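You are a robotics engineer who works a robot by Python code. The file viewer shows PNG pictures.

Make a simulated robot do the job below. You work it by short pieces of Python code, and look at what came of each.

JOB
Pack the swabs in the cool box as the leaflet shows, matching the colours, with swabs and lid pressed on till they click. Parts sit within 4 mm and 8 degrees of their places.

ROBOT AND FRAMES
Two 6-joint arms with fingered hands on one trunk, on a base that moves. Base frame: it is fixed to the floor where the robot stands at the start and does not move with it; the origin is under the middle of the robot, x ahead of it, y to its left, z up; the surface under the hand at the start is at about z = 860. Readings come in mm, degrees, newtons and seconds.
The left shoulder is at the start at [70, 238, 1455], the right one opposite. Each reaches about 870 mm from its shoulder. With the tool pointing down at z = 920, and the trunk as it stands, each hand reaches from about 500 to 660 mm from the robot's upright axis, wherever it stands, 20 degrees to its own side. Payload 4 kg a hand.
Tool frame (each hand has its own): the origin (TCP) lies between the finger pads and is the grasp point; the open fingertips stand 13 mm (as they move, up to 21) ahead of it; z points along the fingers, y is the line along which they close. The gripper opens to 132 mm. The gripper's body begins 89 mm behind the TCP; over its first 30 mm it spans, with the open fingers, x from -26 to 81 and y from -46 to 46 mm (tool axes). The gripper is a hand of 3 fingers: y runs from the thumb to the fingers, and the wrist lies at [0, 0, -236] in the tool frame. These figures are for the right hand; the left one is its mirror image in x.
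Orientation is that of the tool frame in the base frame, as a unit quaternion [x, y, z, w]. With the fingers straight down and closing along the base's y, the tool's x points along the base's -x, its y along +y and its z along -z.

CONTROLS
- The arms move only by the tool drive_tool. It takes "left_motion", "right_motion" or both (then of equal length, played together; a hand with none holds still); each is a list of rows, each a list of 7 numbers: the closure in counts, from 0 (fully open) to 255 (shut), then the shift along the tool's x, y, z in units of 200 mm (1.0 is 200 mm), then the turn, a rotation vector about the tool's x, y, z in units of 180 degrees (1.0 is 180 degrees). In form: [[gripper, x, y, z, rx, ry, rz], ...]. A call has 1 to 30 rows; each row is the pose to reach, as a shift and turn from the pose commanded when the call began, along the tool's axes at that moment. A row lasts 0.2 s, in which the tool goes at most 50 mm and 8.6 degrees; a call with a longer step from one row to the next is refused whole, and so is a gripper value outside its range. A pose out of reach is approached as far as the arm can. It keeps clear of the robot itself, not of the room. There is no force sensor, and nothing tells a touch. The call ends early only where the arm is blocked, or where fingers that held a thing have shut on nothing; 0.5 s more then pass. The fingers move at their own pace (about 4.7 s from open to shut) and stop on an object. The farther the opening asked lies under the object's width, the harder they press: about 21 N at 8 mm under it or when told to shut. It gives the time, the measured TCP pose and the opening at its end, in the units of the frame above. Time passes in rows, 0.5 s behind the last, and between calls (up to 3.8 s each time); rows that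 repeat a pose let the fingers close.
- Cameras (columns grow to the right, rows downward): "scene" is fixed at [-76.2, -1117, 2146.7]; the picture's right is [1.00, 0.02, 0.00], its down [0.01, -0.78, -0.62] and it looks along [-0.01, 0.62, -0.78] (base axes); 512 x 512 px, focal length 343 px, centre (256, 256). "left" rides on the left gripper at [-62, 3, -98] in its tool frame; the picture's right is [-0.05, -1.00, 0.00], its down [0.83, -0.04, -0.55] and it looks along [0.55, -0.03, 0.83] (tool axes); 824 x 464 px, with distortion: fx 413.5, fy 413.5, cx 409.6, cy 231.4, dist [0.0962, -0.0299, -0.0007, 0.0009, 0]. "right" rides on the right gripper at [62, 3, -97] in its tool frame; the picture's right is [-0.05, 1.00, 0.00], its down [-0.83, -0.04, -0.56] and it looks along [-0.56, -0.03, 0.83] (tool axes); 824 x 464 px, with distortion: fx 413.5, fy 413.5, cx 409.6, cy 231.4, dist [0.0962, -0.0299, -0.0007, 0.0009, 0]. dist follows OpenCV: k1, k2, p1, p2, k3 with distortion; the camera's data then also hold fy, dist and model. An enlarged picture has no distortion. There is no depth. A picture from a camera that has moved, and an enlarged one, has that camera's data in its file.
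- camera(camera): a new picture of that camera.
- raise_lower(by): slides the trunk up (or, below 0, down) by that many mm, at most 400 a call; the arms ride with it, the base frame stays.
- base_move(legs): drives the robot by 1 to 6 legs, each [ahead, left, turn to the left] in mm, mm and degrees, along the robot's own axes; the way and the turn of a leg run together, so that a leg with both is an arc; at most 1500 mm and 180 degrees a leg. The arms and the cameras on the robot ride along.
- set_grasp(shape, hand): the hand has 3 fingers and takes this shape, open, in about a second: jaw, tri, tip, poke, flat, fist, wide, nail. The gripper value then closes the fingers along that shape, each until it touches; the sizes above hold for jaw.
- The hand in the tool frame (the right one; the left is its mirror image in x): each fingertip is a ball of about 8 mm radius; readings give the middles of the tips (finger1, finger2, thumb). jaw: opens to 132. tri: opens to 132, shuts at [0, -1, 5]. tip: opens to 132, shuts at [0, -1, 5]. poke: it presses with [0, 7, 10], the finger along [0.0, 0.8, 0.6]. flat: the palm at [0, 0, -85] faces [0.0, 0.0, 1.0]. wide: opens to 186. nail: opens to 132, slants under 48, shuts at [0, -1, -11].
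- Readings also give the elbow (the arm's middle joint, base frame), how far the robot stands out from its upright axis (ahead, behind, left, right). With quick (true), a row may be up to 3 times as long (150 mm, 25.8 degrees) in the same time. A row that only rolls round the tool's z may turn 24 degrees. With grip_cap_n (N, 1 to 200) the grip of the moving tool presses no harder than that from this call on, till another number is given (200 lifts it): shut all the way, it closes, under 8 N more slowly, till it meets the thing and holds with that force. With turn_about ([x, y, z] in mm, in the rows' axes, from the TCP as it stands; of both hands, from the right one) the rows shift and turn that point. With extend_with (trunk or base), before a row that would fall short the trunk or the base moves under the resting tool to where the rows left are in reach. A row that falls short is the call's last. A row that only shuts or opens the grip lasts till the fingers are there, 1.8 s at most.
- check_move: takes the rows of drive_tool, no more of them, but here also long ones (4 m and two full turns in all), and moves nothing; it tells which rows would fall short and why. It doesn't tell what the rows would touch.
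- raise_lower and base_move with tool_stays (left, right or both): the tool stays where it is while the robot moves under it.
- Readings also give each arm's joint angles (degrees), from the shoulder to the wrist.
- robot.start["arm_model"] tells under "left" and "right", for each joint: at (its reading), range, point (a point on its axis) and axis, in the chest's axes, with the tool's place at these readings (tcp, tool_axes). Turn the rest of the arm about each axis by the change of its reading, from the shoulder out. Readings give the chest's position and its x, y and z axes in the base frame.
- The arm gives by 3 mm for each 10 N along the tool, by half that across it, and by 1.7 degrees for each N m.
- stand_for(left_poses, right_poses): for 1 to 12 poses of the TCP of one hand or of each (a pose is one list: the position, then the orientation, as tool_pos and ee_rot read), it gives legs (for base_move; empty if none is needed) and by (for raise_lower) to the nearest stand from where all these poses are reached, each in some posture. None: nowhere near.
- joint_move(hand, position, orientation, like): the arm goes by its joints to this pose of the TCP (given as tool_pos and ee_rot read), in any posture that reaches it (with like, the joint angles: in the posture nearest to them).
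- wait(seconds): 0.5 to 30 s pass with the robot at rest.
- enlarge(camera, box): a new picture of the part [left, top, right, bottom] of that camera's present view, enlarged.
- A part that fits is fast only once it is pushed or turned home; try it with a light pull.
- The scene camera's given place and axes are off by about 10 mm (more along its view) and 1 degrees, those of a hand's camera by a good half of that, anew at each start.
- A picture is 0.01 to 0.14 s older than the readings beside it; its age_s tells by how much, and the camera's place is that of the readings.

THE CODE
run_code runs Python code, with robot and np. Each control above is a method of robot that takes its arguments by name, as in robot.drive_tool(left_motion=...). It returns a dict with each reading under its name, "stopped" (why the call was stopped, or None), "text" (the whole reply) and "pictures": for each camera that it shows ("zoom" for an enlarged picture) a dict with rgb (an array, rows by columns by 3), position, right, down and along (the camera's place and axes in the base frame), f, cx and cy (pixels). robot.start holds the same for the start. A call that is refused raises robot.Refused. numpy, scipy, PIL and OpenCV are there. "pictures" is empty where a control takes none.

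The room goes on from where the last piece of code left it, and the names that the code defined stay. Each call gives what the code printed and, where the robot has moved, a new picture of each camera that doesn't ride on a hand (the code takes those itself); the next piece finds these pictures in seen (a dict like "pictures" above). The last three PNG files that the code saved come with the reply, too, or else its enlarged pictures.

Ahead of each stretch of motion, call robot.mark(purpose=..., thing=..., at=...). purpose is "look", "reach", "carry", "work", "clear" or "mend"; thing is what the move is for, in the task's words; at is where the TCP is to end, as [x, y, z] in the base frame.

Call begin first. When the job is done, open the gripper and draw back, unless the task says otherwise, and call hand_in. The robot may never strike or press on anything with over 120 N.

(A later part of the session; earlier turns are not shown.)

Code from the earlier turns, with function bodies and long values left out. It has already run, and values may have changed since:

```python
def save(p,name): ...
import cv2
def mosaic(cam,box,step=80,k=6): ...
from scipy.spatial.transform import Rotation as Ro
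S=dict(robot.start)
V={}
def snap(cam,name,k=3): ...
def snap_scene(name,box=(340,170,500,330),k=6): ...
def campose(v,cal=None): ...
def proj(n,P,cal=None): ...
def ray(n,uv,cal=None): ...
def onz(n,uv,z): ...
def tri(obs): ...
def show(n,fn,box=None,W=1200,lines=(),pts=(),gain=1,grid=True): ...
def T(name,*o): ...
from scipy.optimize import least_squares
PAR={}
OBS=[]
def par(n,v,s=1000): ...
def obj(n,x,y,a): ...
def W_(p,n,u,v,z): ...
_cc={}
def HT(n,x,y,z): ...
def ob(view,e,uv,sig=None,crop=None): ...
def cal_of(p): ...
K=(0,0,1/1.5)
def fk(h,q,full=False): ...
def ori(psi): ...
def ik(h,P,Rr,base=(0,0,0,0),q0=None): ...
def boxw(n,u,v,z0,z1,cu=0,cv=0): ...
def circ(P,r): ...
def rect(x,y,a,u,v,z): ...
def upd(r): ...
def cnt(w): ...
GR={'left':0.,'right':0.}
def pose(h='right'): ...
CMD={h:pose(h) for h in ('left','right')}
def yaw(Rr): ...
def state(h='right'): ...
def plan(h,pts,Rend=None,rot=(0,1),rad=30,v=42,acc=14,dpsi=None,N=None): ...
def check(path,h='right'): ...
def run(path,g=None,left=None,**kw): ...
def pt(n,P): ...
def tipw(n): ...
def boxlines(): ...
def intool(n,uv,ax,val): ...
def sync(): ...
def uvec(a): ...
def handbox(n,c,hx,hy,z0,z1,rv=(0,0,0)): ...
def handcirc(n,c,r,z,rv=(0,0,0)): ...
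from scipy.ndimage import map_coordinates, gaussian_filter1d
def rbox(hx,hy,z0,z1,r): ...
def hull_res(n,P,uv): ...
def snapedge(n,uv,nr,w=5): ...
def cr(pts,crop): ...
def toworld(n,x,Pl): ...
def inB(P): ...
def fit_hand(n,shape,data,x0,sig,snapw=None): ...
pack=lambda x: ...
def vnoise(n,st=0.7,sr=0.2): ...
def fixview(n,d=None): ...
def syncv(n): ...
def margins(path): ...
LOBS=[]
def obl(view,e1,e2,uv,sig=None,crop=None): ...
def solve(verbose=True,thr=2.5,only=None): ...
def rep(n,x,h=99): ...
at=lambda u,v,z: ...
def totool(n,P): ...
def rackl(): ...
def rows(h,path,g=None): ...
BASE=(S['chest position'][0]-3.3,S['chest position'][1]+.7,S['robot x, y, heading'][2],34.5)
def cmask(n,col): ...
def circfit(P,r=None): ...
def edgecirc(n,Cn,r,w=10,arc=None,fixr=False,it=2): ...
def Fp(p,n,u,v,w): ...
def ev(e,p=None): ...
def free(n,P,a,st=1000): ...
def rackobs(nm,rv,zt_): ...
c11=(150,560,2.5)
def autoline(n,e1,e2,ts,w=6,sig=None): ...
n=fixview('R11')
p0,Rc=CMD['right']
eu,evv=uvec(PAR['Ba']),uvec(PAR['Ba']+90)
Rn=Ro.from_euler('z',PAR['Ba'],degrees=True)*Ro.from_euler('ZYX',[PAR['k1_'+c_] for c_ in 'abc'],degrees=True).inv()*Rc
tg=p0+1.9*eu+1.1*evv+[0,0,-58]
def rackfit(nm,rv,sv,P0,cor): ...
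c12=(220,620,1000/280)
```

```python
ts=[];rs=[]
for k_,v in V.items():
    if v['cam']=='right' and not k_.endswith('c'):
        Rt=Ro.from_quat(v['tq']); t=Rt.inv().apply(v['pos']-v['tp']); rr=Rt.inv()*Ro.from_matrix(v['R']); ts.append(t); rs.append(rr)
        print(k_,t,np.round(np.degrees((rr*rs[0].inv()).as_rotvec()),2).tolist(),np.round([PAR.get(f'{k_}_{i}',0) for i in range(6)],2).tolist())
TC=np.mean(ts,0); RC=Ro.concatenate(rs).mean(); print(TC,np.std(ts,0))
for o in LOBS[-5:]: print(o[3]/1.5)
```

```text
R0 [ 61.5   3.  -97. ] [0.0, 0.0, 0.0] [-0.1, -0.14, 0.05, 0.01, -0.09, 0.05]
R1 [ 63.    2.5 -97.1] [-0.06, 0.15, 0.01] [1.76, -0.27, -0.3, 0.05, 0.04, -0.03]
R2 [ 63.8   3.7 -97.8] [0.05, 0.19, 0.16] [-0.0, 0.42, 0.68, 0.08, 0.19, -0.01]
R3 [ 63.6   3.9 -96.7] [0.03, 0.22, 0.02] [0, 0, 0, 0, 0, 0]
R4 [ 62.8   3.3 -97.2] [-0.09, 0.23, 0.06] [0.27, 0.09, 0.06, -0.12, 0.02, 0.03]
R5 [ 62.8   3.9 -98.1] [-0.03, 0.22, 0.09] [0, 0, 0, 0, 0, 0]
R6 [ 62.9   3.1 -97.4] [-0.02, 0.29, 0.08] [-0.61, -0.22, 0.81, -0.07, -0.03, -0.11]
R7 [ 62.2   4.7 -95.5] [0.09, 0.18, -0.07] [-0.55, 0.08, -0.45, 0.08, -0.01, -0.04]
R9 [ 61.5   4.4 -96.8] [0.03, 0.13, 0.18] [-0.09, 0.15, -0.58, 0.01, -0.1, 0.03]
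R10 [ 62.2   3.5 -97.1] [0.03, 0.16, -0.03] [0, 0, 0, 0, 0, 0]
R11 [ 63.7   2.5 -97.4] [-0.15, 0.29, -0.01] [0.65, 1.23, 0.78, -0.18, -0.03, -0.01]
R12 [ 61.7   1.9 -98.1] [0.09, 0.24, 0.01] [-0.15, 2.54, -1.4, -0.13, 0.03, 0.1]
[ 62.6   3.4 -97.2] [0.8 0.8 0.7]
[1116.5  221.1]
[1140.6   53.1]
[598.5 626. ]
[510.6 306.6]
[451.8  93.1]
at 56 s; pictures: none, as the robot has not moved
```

```python
TC=np.array([62.4,3.3,-97.2])
def fuse(n):
    v=V[n]
    if v.get('fused') or v['cam']!='right': return
    Rt=Ro.concatenate([Ro.from_quat(v['tq']),Ro.from_matrix(v['R'])*RC.inv()]).mean(weights=[.4,.6])
    tp=(v['tp']+v['pos']-Rt.apply(TC))/2
    v.update(raw=(v['tp'],v['tq'],v['pos'],v['R']),tp=tp,tq=Rt.as_quat(),pos=tp+Rt.apply(TC),R=(Rt*RC).as_matrix(),fused=True)
for k_ in [k for k in V if k.endswith('c')]: V.pop(k_)
for k_ in list(V): fuse(k_)
_snap=snap
def snap(cam,name,k=3):
    _snap(cam,name,k); fuse(name); return V[name]
def snapedge(n,uv,nr,w=5,ch=None):
    im=V[n]['rgb']; out=[]
    for p,d in zip(np.asarray(uv,float),nr):
        t=np.arange(-w-3,w+3.01,.25); tt=np.array([-d[1],d[0]])
        x0,y0=max(0,int(p[0])-w-12),max(0,int(p[1])-w-12); sub=im[y0:y0+2*w+26,x0:x0+2*w+26].astype(float)
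        if ch=='blue': sub=((sub[...,2]-sub[...,0])/(sub[...,2]+sub[...,0]+30))[...,None]
        pr=np.mean([[map_coordinates(sub[...,c_],[p[1]-y0-.5+t*d[1]+o*tt[1],p[0]-x0-.5+t*d[0]+o*tt[0]],order=1,mode='nearest') for c_ in range(sub.shape[2])] for o in (-2,-1,0,1,2)],0)
        g=gaussian_filter1d(pr,3,axis=1,order=1); g=-g[0] if ch else np.linalg.norm(g,axis=0); g[np.abs(t)>w]=-1e9; out.append(p+d*t[g.argmax()])
    return np.array(out)
def boxedge(n,sg,vs,w=14):
    e1,e2=f"W('B',{sg}*Bu,-Bv,zt+Bh)",f"W('B',{sg}*Bu,Bv,zt+Bh)"; z=PAR['zt']+PAR['Bh']
    uv=proj(n,np.array([W_(PAR,'B',sg*PAR['Bu'],v_,z) for v_ in vs])); d=proj(n,W_(PAR,'B',sg*PAR['Bu'],vs[0]+1,z))-uv[0]; d/=np.linalg.norm(d); nr=np.array([d[1],-d[0]])
    if nr@(proj(n,W_(PAR,'B',sg*(PAR['Bu']+1),vs[0],z))-uv[0])<0: nr=-nr
    e=snapedge(n,uv,[nr]*len(vs),w,'blue')
    for p_ in e: obl(n,e1,e2,p_)
    return e
del LOBS[-5:]
print(boxedge('R12',1,[0,20,36])/1.5,boxedge('R12',-1,[-70,-10,15,36])/1.5)
for nm,rv in (('k1','R11'),('k2','R12')): pass
solve()
for nm,rv in (('k1','R11'),('k2','R12')):
    n=fixview(rv); print('top',inB(Fp(PAR,nm,0,0,0)),'foot',inB(Fp(PAR,nm,0,0,-59.2)),[round(PAR[nm+'_'+c_],2) for c_ in 'abc'],'in tool',totool(n,Fp(PAR,nm,0,0,0)))
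for k_ in V:
    if k_+'_0' in PAR: print(k_,np.round([PAR[f'{k_}_{i}'] for i in range(6)],2).tolist())
def freebox(nm,hx,hy,z0,z1):
    q=[(-hx,-hy),(hx,-hy),(hx,hy),(-hx,hy),(-hx,-hy)]
    return [[Fp(PAR,nm,a,b,z) for a,b in q] for z in (z0,z1)]+[[Fp(PAR,nm,a,b,z) for z in (z0,z1)] for a,b in q[:4]]
ln=[boxlines(),freebox('k2',21.9,57.8,0,-59.2),tipw(n)]
show(n,'b.png',box=(550,0,1850,1200),lines=ln);show('S12','c.png',box=(220,620,480,900),lines=ln[:2])
```

```text
[[1108.   280.2]
 [1124.8  163.9]
 [1140.2   56.3]] [[580.8 598.2]
 [513.2 360.9]
 [475.8 229.6]
 [438.5  98. ]]
rms 0.5790504459491931
  big S0 W('S',-Su,-Sv,zt+tray+Sh) [-2.5  0.3]
  big R4 W('B',Ru-Rt,Rv-Rt,zt+Rh) [ 6.8 -1.3]
  big S12 F('k2',-Ku,Kv,-Kh) [-0.2 -2.6]
scene0=3.3±2.6, scene1=3.0±2.6, scene2=-12.4±2.1, scene3=-0.8±0.1, scene4=0.8±0.1, scene5=0.3±0.1, left0=4.6±0.9, left1=-0.9±1.1, left2=3.8±1.1, left3=0.3±0.2, left4=0.4±0.2, left5=0.2±0.2, right0=3.9±0.4, right1=3.0±0.6, right2=8.2±0.8, right3=0.2±0.1, right4=-0.1±0.1, right5=-0.5±0.1, zt=862.1±1.0, tray=4.6±0.6, Bx=502.8±0.5, By=-391.4±0.4, Ba=1.6±0.1, Bu=54.9±0.1, Bv=99.9±0.1, Bh=74.3±0.5, Ru=48.3±0.2, Rv=93.6±0.2, Rh=84.1±0.5, Rt=3.3±0.2, Pv=60.8±0.2, Ph=59.0±0.6, Lu=24.5±0.2, Lh=26.4±0.7, Dx=494.9±0.4, Dy=-140.8±0.4, Da=19.2±0.1, Du=99.5±0.2, Dv=54.8±0.1, Dh=60.8±0.3, Kx=452.2±0.5, Ky=27.1±0.4, Ka=34.5±0.1, Ku=21.9±0.1, Kv=57.8±0.1, Kh=59.4±0.3, Kp=36.0±0.1, Sx=611.1±0.5, Sy=68.0±0.5, Sa=8.3±0.2, Su=13.7±0.1, Sv=55.6±0.2, Sh=75.5±0.4, Sp=36.0±0.1, St=101.2±0.4, Tx=631.9±0.4, Ty=-75.1±0.4, Ta=8.2±0.2, Tu=15.6±0.2, Tv=55.8±0.2, Th=35.4±0.4, Tp=36.0±0.1, Tt=83.7±0.3, Ix=571.8±0.5, Iy=23.5±0.5, Ia=11.0±1.0, Jx=654.9±0.4, Jy=-175.0±0.5, Ja=7.5±1.0, Ic=105.1±0.4, Ex=505.5±0.4, Ey=-168.7±0.4, Ea=19.2±0.2, Hu=45.0±1000.0, Hh=22.0±1000.0, Fl=10.4±0.8
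R11 corrected tcp [ 500.6 -393.7 1043.2] shift [ 0.1 -0.6  0. ] ypr [-88.94, -0.09, -0.32]
top [  -1.7   -1.8 1042.5] foot [ -2.2  -1.6 983.3] [1.52, 0.45, 0.22] in tool [0.4 0.5 0.7]
R12 corrected tcp [ 502.6 -390.5  985.1] shift [-0.1 -0.2  0.3] ypr [-88.85, 0.09, 0.07]
top [  0.4   1.3 984.1] foot [  0.3   1.4 924.9] [1.62, 0.07, 0.1] in tool [0.3 0.5 1. ]
L0 [0.37, 0.14, 0.84, 0.1, -0.01, 0.08]
R0 [-0.16, 0.22, 0.23, -0.05, -0.08, 0.05]
L1 [-0.24, -0.17, -0.68, -0.05, 0.07, -0.05]
R1 [1.37, -0.32, -0.39, 0.07, 0.05, -0.03]
R2 [-0.02, -0.07, 0.16, 0.1, 0.13, 0.0]
R4 [0.28, -0.08, -0.08, -0.03, 0.06, 0.02]
R6 [-0.67, -0.42, 0.52, -0.0, -0.04, -0.12]
R7 [-0.16, -0.17, 0.06, 0.15, 0.02, -0.07]
R9 [-0.25, 0.31, -0.47, -0.02, -0.1, 0.08]
R11 [0.11, 0.42, 0.34, -0.07, -0.01, 0.02]
R12 [-0.08, 0.18, -0.18, -0.1, -0.03, -0.01]
at 56 s; pictures: b.png, c.png
```

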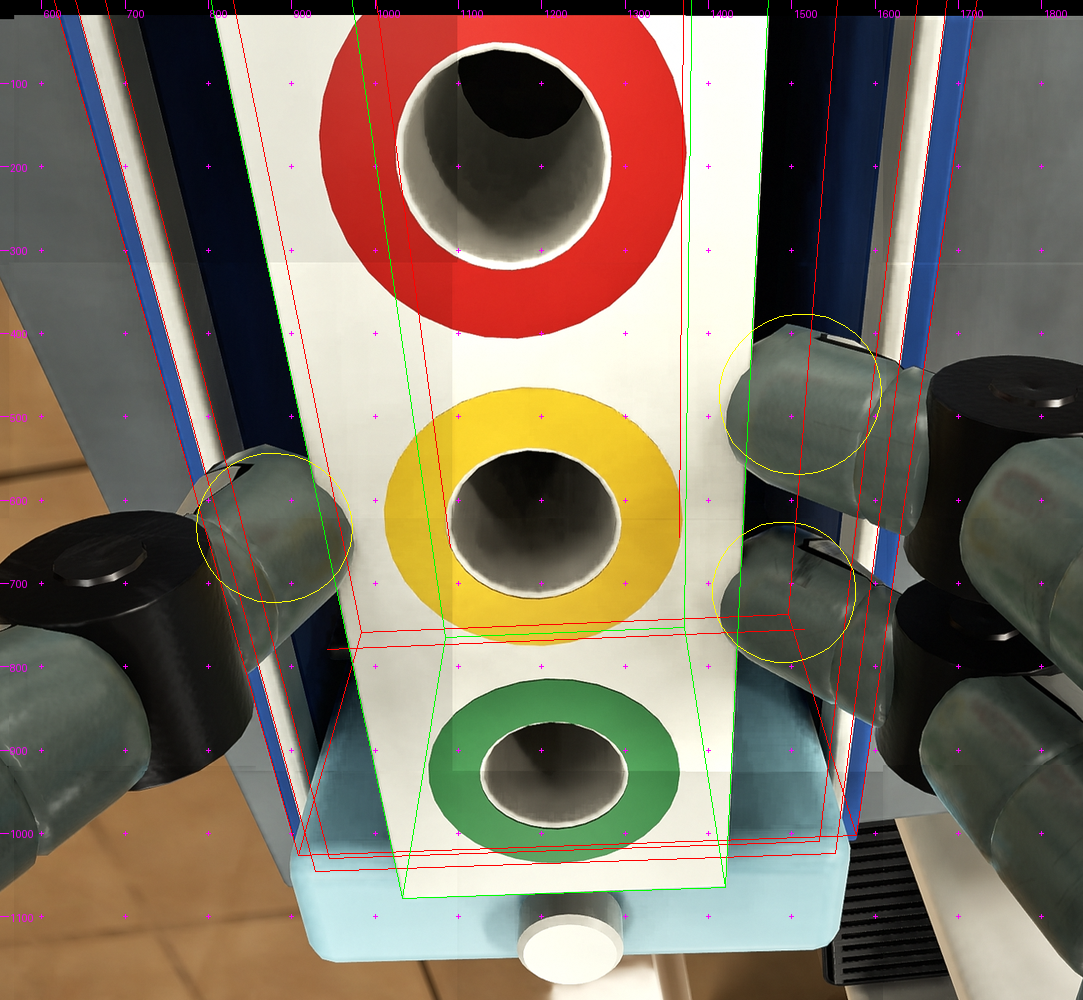

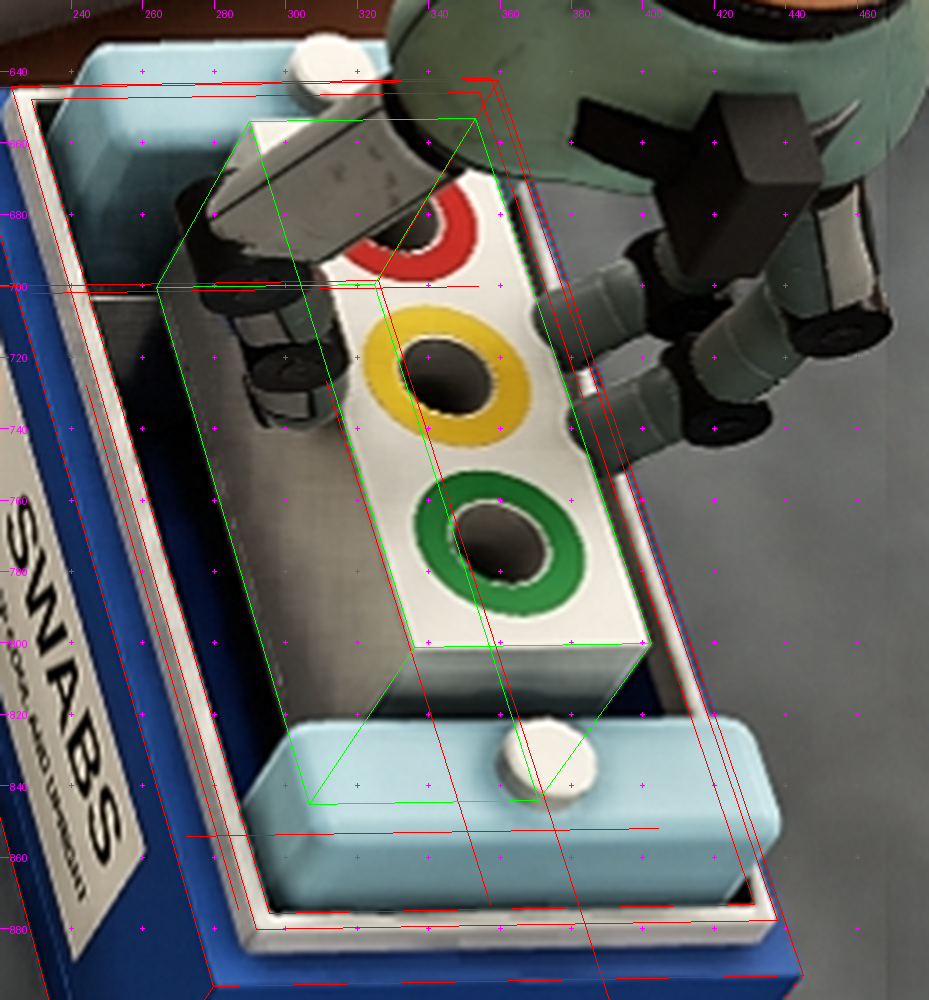

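```python
syncv('R12c'); p0,Rc=CMD['right']; eu,evv=uvec(PAR['Ba']),uvec(PAR['Ba']+90)
tg=p0-0.5*eu-1.3*evv
r=run(plan('right',[tg+[0,0,-1.5],tg+[0,0,-9]],v=4,acc=3,rad=.7))
if not r['stopped'] and (pose()[0]-CMD['right'][0])[2]<2.0:
    r=run(plan('right',[[tg[0],tg[1],944.8]],v=12,acc=6))
snap('right','R13');snap_scene('S13')
show('R13','b.png',W=1648,lines=[boxlines()]);show('S13','c.png',box=(220,620,480,900))
```

```text
right t 56.7 pos [ 501.6 -390.8  977.5] ypr [-88.87, 0.08, 0.24] w 40.8 | cmd [ 502.2 -391.8  976.1] [-88.85, 0.09, 0.07] meas-cmd [-0.6  1.   1.4] tips [[11.8, 27.6, 4.5], [-12.1, 28.1, 5.2], [0.1, -27.1, 2.9]] q [7.7, 50.7, 0.0, 61.5, 51.5, -79.1, -13.3] chest [-2.7, 149.6, 1489.6]
right t 58.1 pos [ 503.2 -393.   958.1] ypr [-88.7, -0.33, 0.48] w 41.1 | cmd [ 502.2 -391.8  944.8] [-88.85, 0.09, 0.07] meas-cmd [ 1.  -1.2 13.3] tips [[11.7, 27.0, 4.3], [-11.8, 27.0, 3.9], [0.2, -27.8, 2.6]] q [11.3, 47.4, 0.0, 54.8, 47.7, -76.7, -17.0] chest [-6.9, 152.5, 1489.0]
at 58 s; pictures: scene, b.png, c.png
```

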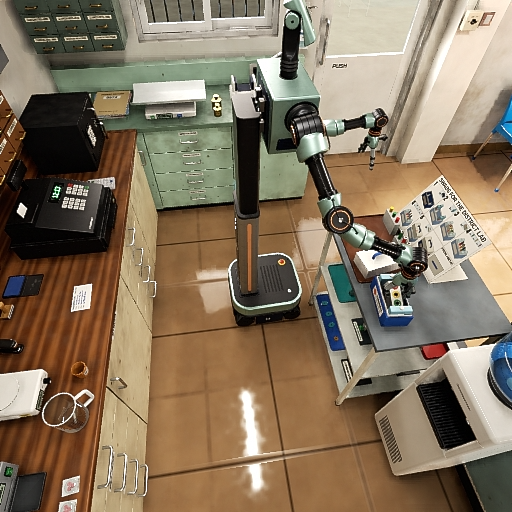

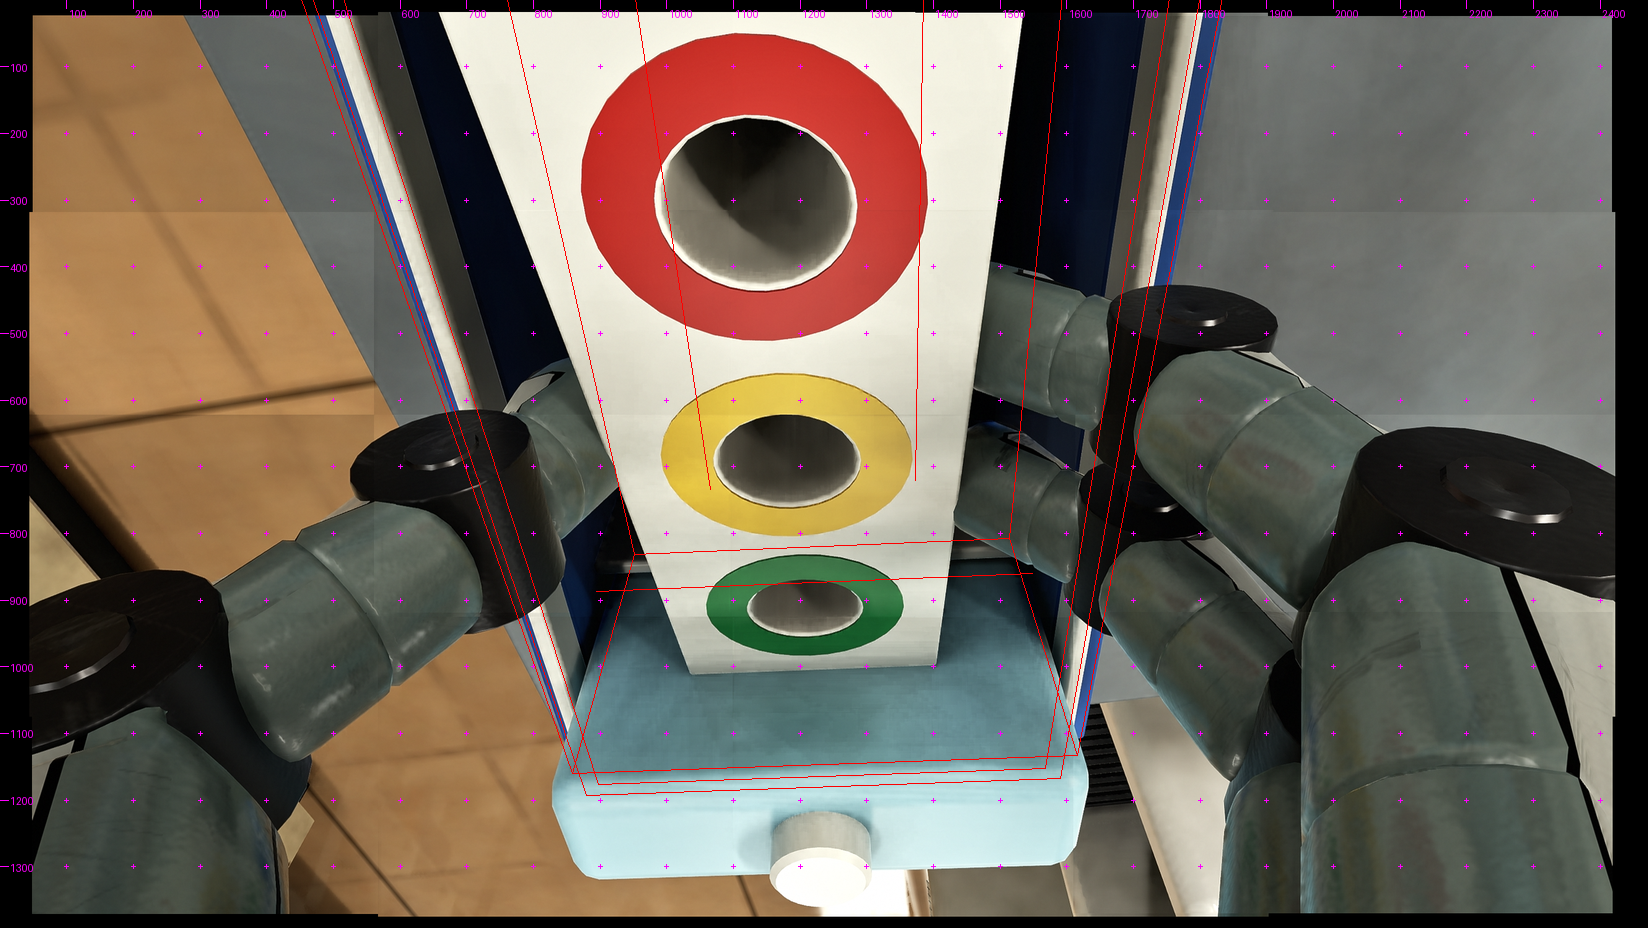

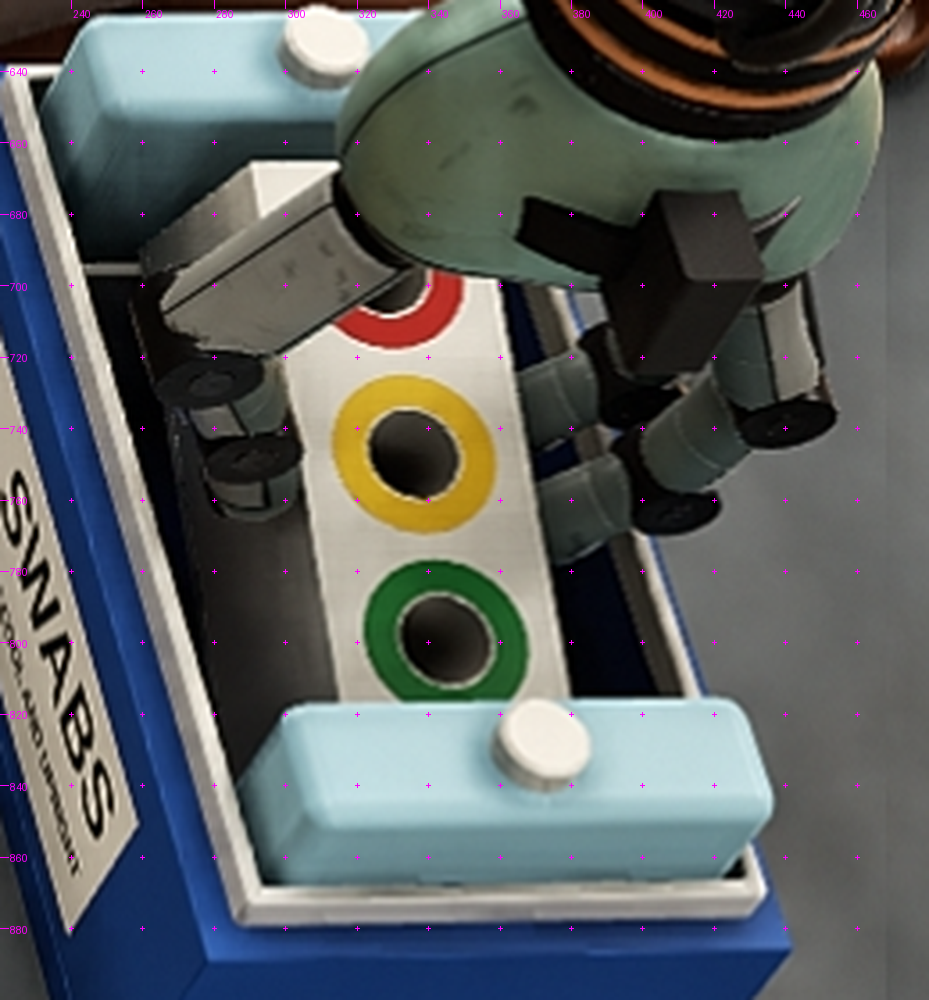

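```python
def newbox(old):
    global OBS,LOBS
    rp=lambda e:e.replace("W('B',",f"W('{old}',")
    OBS[:]=[(o[0],rp(o[1]),*o[2:]) for o in OBS]; LOBS[:]=[(o[0],rp(o[1]),rp(o[2]),*o[3:]) for o in LOBS]
    for c_ in 'xya': par(old+c_,PAR['B'+c_])
def track(na,nb,uv,hw=12,sr=14,guess=(0,0)):
    x,y=int(uv[0]),int(uv[1]); a=V[na]['rgb'][y-hw:y+hw,x-hw:x+hw].astype(np.float32); X,Y=x+int(guess[0]),y+int(guess[1])
    b=V[nb]['rgb'][Y-hw-sr:Y+hw+sr,X-hw-sr:X+hw+sr].astype(np.float32); up=lambda i:cv2.resize(i,None,fx=4,fy=4,interpolation=cv2.INTER_CUBIC)
    m=cv2.matchTemplate(up(b),up(a),cv2.TM_CCOEFF_NORMED); _,mx,_,l=cv2.minMaxLoc(m); l=np.array(l,float); i,j=int(l[1]),int(l[0])
    if 0<i<m.shape[0]-1 and 0<j<m.shape[1]-1:
        l+=[.5*(m[i,j-1]-m[i,j+1])/(m[i,j-1]-2*m[i,j]+m[i,j+1]),.5*(m[i-1,j]-m[i+1,j])/(m[i-1,j]-2*m[i,j]+m[i+1,j])]
    return l/4-sr+[X-x,Y-y],mx
BF=["-Ru,-Rv,zt+Rh-4","Ru,-Rv,zt+Rh-4","-Bu,-Bv,zt+Bh","Bu,-Bv,zt+Bh","-Bu,-l_v,zt+l_1","-Bu,-l_v,zt+l_0","-Bu,d_v,zt+d_h-d_b","-Bu,l_v,zt+l_1","-Bu,0,zt+d_h","-Bu,Bv,zt+Bh"]
def boxshift(sv,add=False):
    dat=[]
    for f in BF:
        uv=proj('S9',ev(f"W('B1',{f})")); g=proj('S9',ev(f"W('B',{f})"))-uv; d,q=track('S9',sv,uv,guess=g,sr=10)
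        if q>.9:
            dat.append((f,uv+d))
            if add: ob(sv,f"W('B',{f})",uv+d,sig=0.25)
    def res(x):
        p=dict(PAR); p.update(Bx=x[0],By=x[1],Ba=x[2]); return np.concatenate([proj(sv,ev(f"W('B',{f})",p))-uv for f,uv in dat])
    x0=np.array([PAR['B'+c_] for c_ in 'xya']); q=least_squares(res,x0,loss='soft_l1',f_scale=.3); print(sv,'box',np.round(q.x,2).tolist(),'change',np.round(q.x-x0,2).tolist(),len(dat),'rms',round(q.fun.std(),2)); return q.x
newbox('B1'); boxshift('S12'); x=boxshift('S13',True); PAR.update(Bx=x[0],By=x[1],Ba=x[2])
free('k3',[503,-394,961],1.6); PAR['k3_c']=20; vnoise('R13')
for e,uv in [("0,Kp,0",(757,211)),("0,0,0",(787,464)),("0,-Kp,0",(805,610)),("-Ku,-Kv,0",(691,675)),("Ku,-Kv,0",(936,665))]: ob('R13',f"F('k3',{e})",uv,crop=K,sig=3)
for s_,uv in [(-1,(440,15)),(-1,(570,355)),(1,(1022,15)),(1,(990,260))]: obl('R13',f"F('k3',{s_}*Ku,Kv,0)",f"F('k3',{s_}*Ku,-Kv,0)",uv,crop=K,sig=2)
for e,uv in [("0,0,0",(414,454)),("0,-Kp,0",(445,638)),("-Ku,Kv,0",(249,161))]: ob('S13',f"F('k3',{e})",uv,crop=c12)
print(boxedge('R13',1,[10,22,33])/1.5,boxedge('R13',-1,[0,15,33])/1.5)
solve(verbose=False,only=['k3_','R13_','Bx','By','Ba']); n=fixview('R13'); nm='k3'
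print('top',inB(Fp(PAR,nm,0,0,0)),[round(PAR[nm+'_'+c_],2) for c_ in 'abc'],'in tool',totool(n,Fp(PAR,nm,0,0,0)))
print(inB([Fp(PAR,nm,0,v_,w_) for v_ in (58,-58) for w_ in (0,-59.4)]))
Rk=Ro.from_euler('ZYX',[PAR['k3_'+c_] for c_ in 'abc'],degrees=True); print('tips in rack',Rk.inv().apply([HT(n,*t)-Fp(PAR,nm,0,0,0) for t in V[n]['tips']]))
ln=[boxlines(),freebox('k3',21.9,57.8,0,-59.2),tipw(n)]
show(n,'b.png',box=(450,0,1850,1380),lines=ln);show('S13','c.png',box=(220,620,480,900),lines=ln[:2])
```

```text
S12 box [502.75, -391.46, 1.62] change [-0.01, -0.03, -0.02] 10 rms 0.07
S13 box [502.74, -385.97, 1.52] change [-0.02, 5.46, -0.11] 10 rms 0.13
[[1181.9  229. ]
 [1199.6  138. ]
 [1217.8   44.2]] [[423.5 331.3]
 [389.3 231.7]
 [340.9  91.2]]
rms 0.568750865728017
  big S0 W('S',-Su,-Sv,zt+tray+Sh) [-2.5  0.3]
  big R4 W('B1',Ru-Rt,Rv-Rt,zt+Rh) [ 6.8 -1.3]
  big S12 F('k2',-Ku,Kv,-Kh) [-0.2 -2.6]
R13 corrected tcp [ 502.7 -392.8  957.9] shift [-0.4 -0.4  0.4] ypr [-88.76, -0.27, 0.4]
top [ -0.4  -8.4 964. ] [1.6, 0.04, 16.41] in tool [-1.6 -0.1 -6.1]
[[ -0.4  47.2 980.4]
 [ -0.5  64.  923.4]
 [ -0.3 -64.1 947.6]
 [ -0.4 -47.3 890.6]]
tips in rack [[ 27.3   9.7 -13.5]
 [ 27.1 -12.7  -6.4]
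 [-27.6  -0.6  -9.1]]
at 58 s; pictures: b.png, c.png
```

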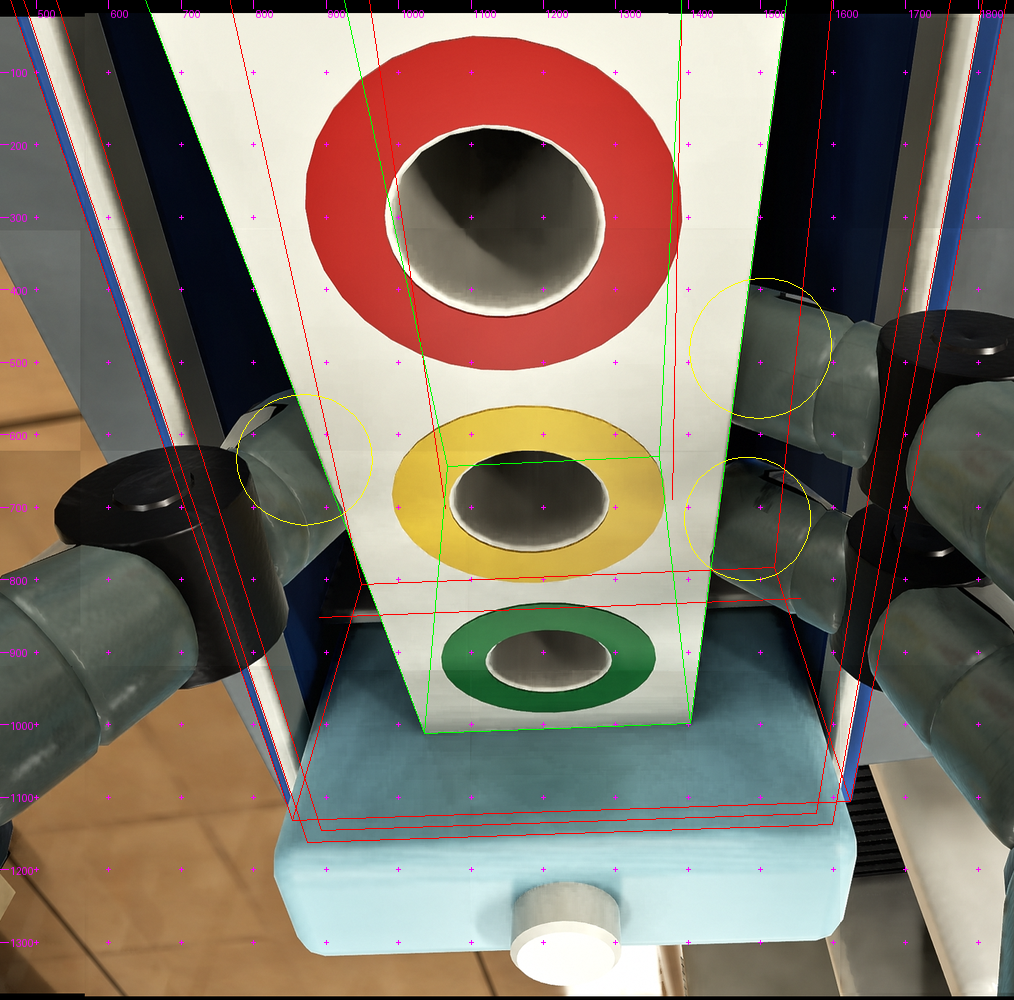

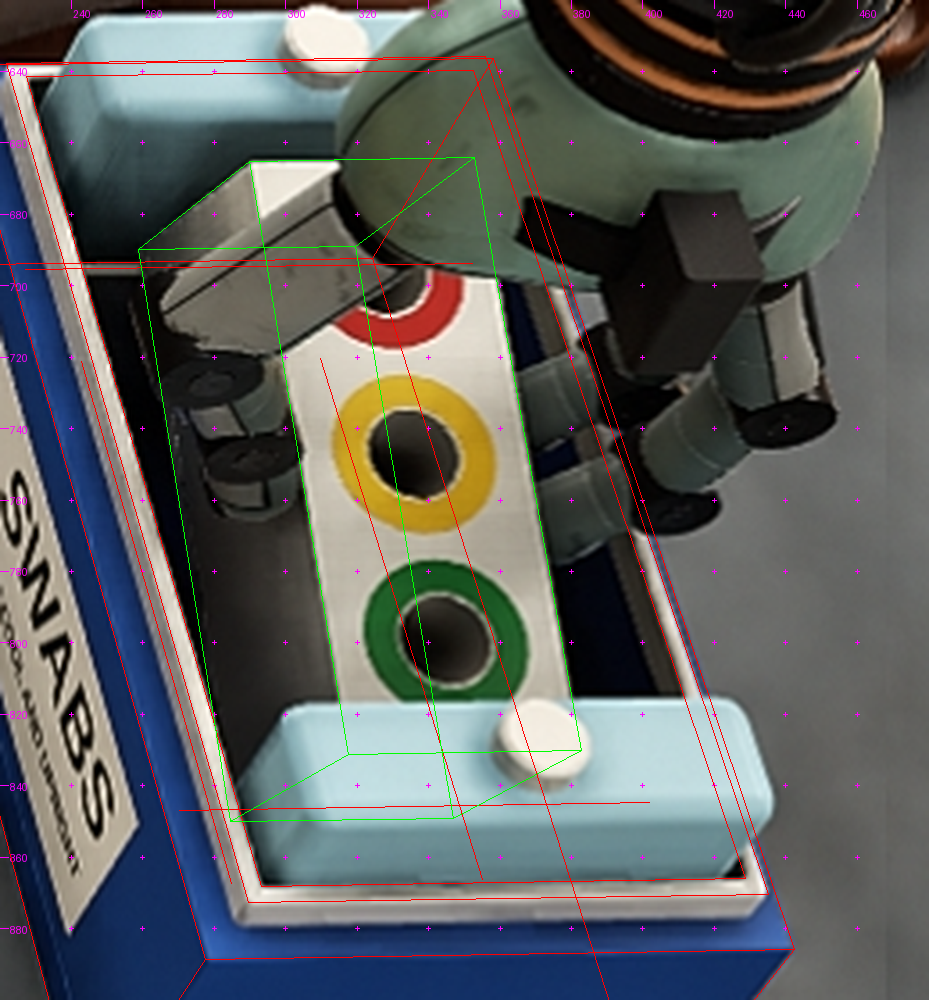

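```python
def Rfree(nm): return Ro.from_euler('ZYX',[PAR[nm+'_'+c_] for c_ in 'abc'],degrees=True)
pm,Rm_=V['R13c']['tp'].copy(),CMD['right'][1]
Rg=Rfree('k3')*ori(-90.3); pg=Fp(PAR,'k3',-0.3,0,1.0)
p1=plan('right',[pm],v=7,acc=7)
keep=CMD['right']; CMD['right']=p1[-1]; p2=plan('right',[pg],Rg,acc=20); CMD['right']=keep
print(margins(p1+p2),ik('right',pg,Rg,BASE,S['right_joint angles'])[0]); ck=check(p1+p2)
if 'every row' in ck['text']:
    robot.mark(purpose='mend',thing='rack',at=[float(x) for x in pg])
    r=run(p1+[p1[-1]]+p2,[GR['right']]*len(p1)+[cnt(51)]*(1+len(p2)))
    snap('right','R14');snap_scene('S14'); boxshift('S14')
    ln=[boxlines(),freebox('k3',21.9,57.8,0,-59.2),tipw('R14')]
    show('R14','b.png',W=1648,lines=ln);show('S14','c.png',box=(220,620,480,900),lines=ln[:2])
```

```text
[39.0, 38.2, 37.8, 37.6, 36.8, 34.5, 23.1, 15.9] [ 34.7  46.6   0.   17.9  52.6 -79.8 -42.6]
8 rows: every row is in reach
right fingertips at the last pose, as now bent (base frame): [[530.0, -381.0, 964.0], [530.0, -404.0, 958.0], [475.0, -395.0, 962.0]]
right t 61.2 pos [ 503.2 -395.4  964.6] ypr [-88.52, 16.26, 0.05] w 50.4 | cmd [ 502.3 -394.7  965. ] [-88.73, 16.41, -0.13] meas-cmd [ 0.9 -0.7 -0.4] tips [[11.5, 33.2, 5.0], [-11.5, 33.3, 5.2], [-0.6, -35.0, 3.9]] q [26.5, 48.0, 0.0, 29.1, 57.9, -81.6, -37.6] chest [-3.3, 150.2, 1489.7]
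S14 box [502.72, -386.02, 1.5] change [-0.02, -0.05, -0.02] 10 rms 0.15
at 61 s; pictures: scene, b.png, c.png
```

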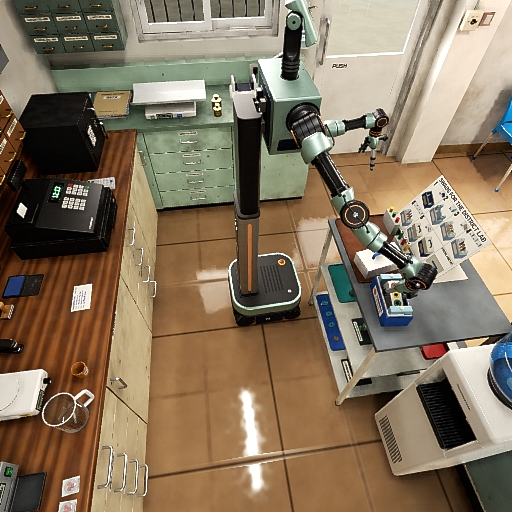

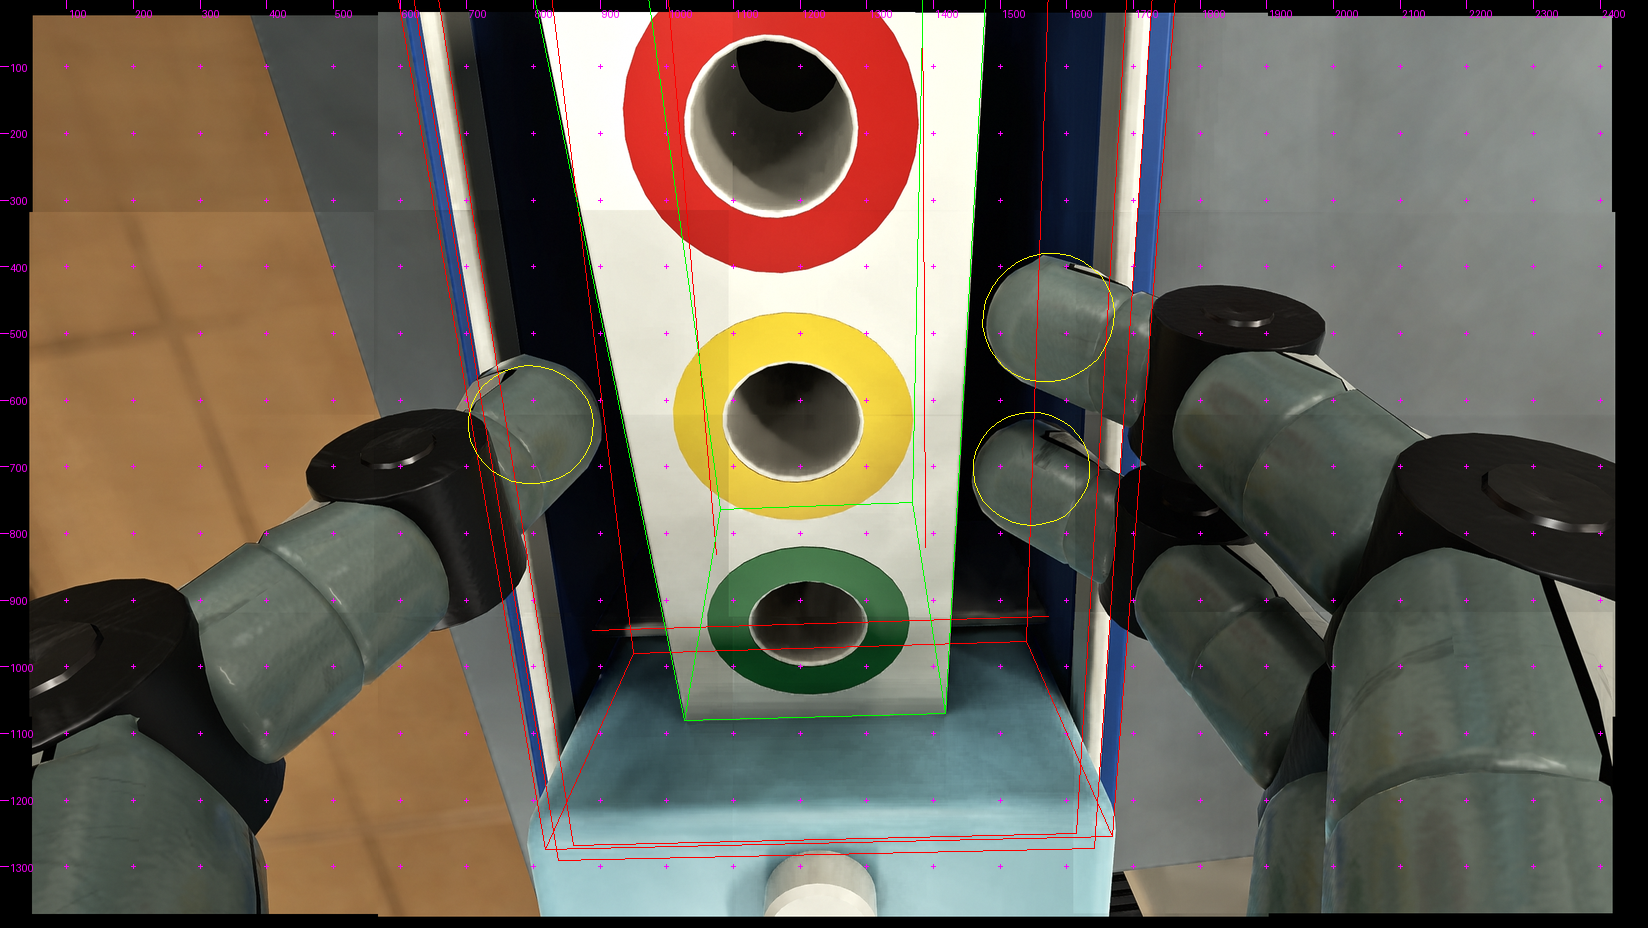

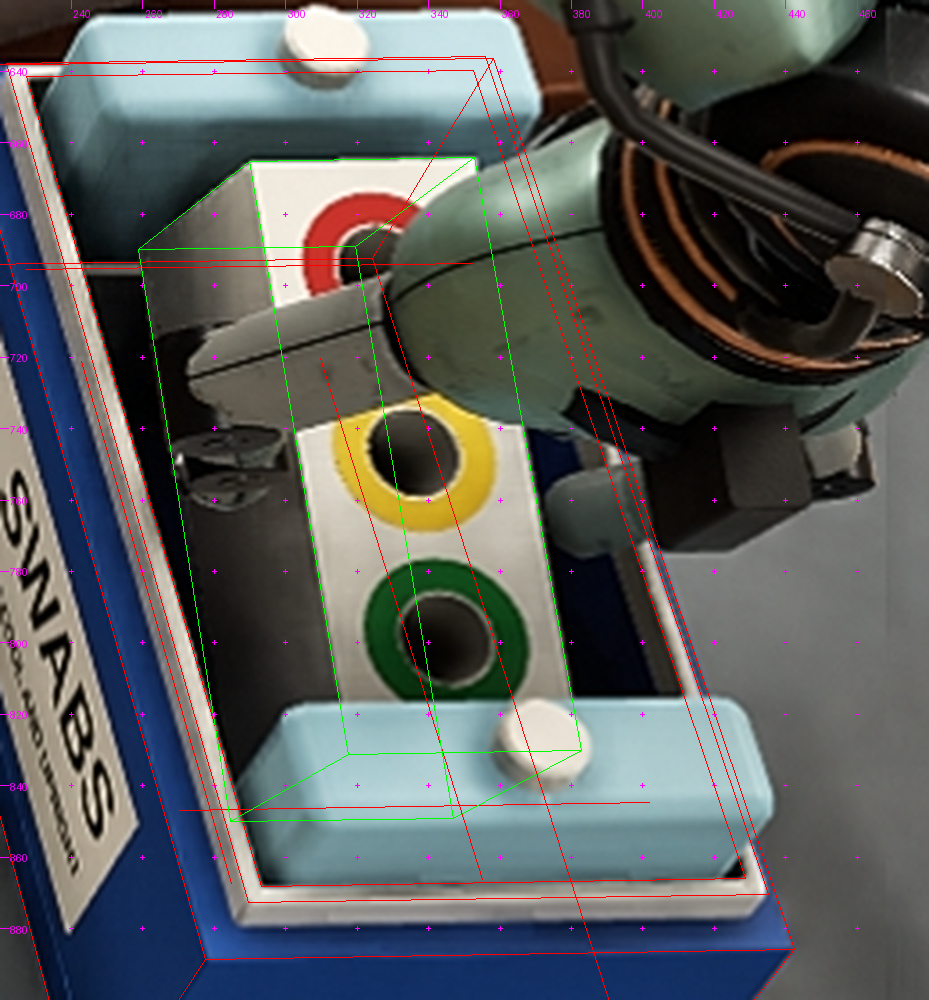

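```python
syncv('R14'); p0,Rc=CMD['right']; Rk=Rfree('k3'); cor=Fp(PAR,'k3',0,58,-59.4)
relp=Rk.inv().apply(p0-cor); relR=Rk.inv()*Rc
def rackpose(th,u,v,z):
    Rr=Ro.from_euler('ZYX',[PAR['Ba'],0,th],degrees=True); return W_(PAR,'B',u,v,z)+Rr.apply(relp),Rr*relR
pth=[CMD['right']]+[rackpose(*a) for a in [(15,-.4,63.7,924),(12.5,-.3,63,924.6),(9.5,-.2,61.3,925),(6.5,-.1,59,925),(4.5,0,58,924.6),(3.5,0,57.8,924)]]
r=run(pth,cnt(33))
snap('right','R15');snap_scene('S15'); x=boxshift('S15')
def rackfit(nm,rv,sv,th=0):
    P0=HT(rv,0,0.5,1); free(nm,P0,1.6); PAR[nm+'_c']=th; vnoise(rv)
    for it in range(2):
        OBS[:]=[o for o in OBS if f"'{nm}'" not in o[1]]; LOBS[:]=[o for o in LOBS if o[0]!=rv]
        n=fixview(rv) if it else rv
        for vw,nn,ks,w,sg in ((n,rv,(1,0,-1),16,1),(sv,sv,(0,-1),4,.3)):
            for k_ in ks:
                Cn,rr,q=edgecirc3(vw,Fp(PAR,nm,0,36*k_,0),Rfree(nm),15.45,w=w)
                if it: print(vw,k_,round(rr,2),round(q,2))
                if q<.2: ob(nn,f"F('{nm}',0,{k_}*Kp,0)",proj(vw,Cn),sig=sg)
        if it:
            for s_ in (-1,1): autoline(n,f"F('{nm}',{s_}*Ku,Kv,0)",f"F('{nm}',{s_}*Ku,-Kv,0)",[.15,.3,.8,.95],w=8)
        boxedge(rv,1,[10,22,33]);boxedge(rv,-1,[0,15,33])
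        solve(verbose=False,thr=4,only=[nm+'_',rv+'_'])
    n=fixview(rv)
    print('top',inB(Fp(PAR,nm,0,0,0)),[round(PAR[nm+'_'+c_],2) for c_ in 'abc'],'in tool',totool(n,Fp(PAR,nm,0,0,0)))
    print(np.round(inB([Fp(PAR,nm,0,v_,-59.4) for v_ in (58,-58)]),2).tolist()); return n
def edgecirc3(n,Cn,Rr,r,w=10,arc=None,fixr=False,it=2):
    Cn=np.array(Cn,float); nz=Rr.apply([0,0,1.])
    for i in range(it):
        a=np.linspace(*(np.radians(arc) if arc else (0,2*np.pi)),48,endpoint=False); f=lambda a:proj(n,Cn+r*Rr.apply(np.c_[np.cos(a),np.sin(a),0*a]))
        uv=f(a); tn=f(a+.001)-uv; nr=np.c_[tn[:,1],-tn[:,0]]; nr/=np.linalg.norm(nr,axis=1)[:,None]
        Hh,Ww=V[n]['rgb'].shape[:2]; ok=(uv[:,0]>70)&(uv[:,0]<Ww-70)&(uv[:,1]>40)&(uv[:,1]<Hh-40)
        e=snapedge(n,uv[ok],nr[ok],w if i==0 else max(3,w//3)); P=[]
        for p_ in e:
            o,d=ray(n,p_); P.append(o+d*((Cn-o)@nz)/(d@nz))
        x,f=circfit(Rr.inv().apply(np.array(P)-Cn),r if fixr else None); Cn=Cn+Rr.apply([x[0],x[1],0]); r=r if fixr else x[2]
    return Cn,r,float(np.median(np.abs(f)))
n=rackfit('k4','R15','S15',3.5)
ln=[boxlines(),freebox('k4',21.9,57.8,0,-59.2)]
show(n,'b.png',box=(450,0,1850,1380),lines=ln,gain=1.5);show('S15','c.png',box=(220,620,480,900),lines=ln[:2])
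```

```text
right t 63.6 pos [ 502.6 -389.5  980.5] ypr [-88.38, 3.48, -0.03] w 38.2 | cmd [ 502.4 -390.7  979.7] [-88.56, 3.41, 0.09] meas-cmd [0.2 1.2 0.8] tips [[12.0, 27.3, 4.9], [-11.9, 28.2, 5.5], [-0.1, -27.6, 4.2]] q [9.3, 51.0, 0.0, 58.8, 54.5, -80.3, -16.3] chest [-3.1, 150.3, 1489.7]
S15 box [502.7, -385.94, 1.53] change [-0.04, 0.03, 0.01] 10 rms 0.12
rms 0.5625383871302582
R15 corrected tcp [ 502.6 -389.8  981.1] shift [-0.3 -0.4  0.3] ypr [-88.43, 3.38, -0.12]
R15c 1 15.53 0.02
R15c 0 15.54 0.03
R15c -1 15.56 0.05
S15 0 15.46 0.02
S15 -1 15.42 0.03
rms 0.5626204012313751
R15 corrected tcp [ 502.6 -389.8  981.1] shift [-0.3 -0.5  0.3] ypr [-88.45, 3.38, -0.09]
top [  0.2  -3.6 981.1] [1.62, 0.33, 2.83] in tool [ 0.3  0.5 -0.1]
[[-0.21, 57.26, 924.68], [-0.05, -58.6, 918.96]]
at 64 s; pictures: scene, b.png, c.png
```

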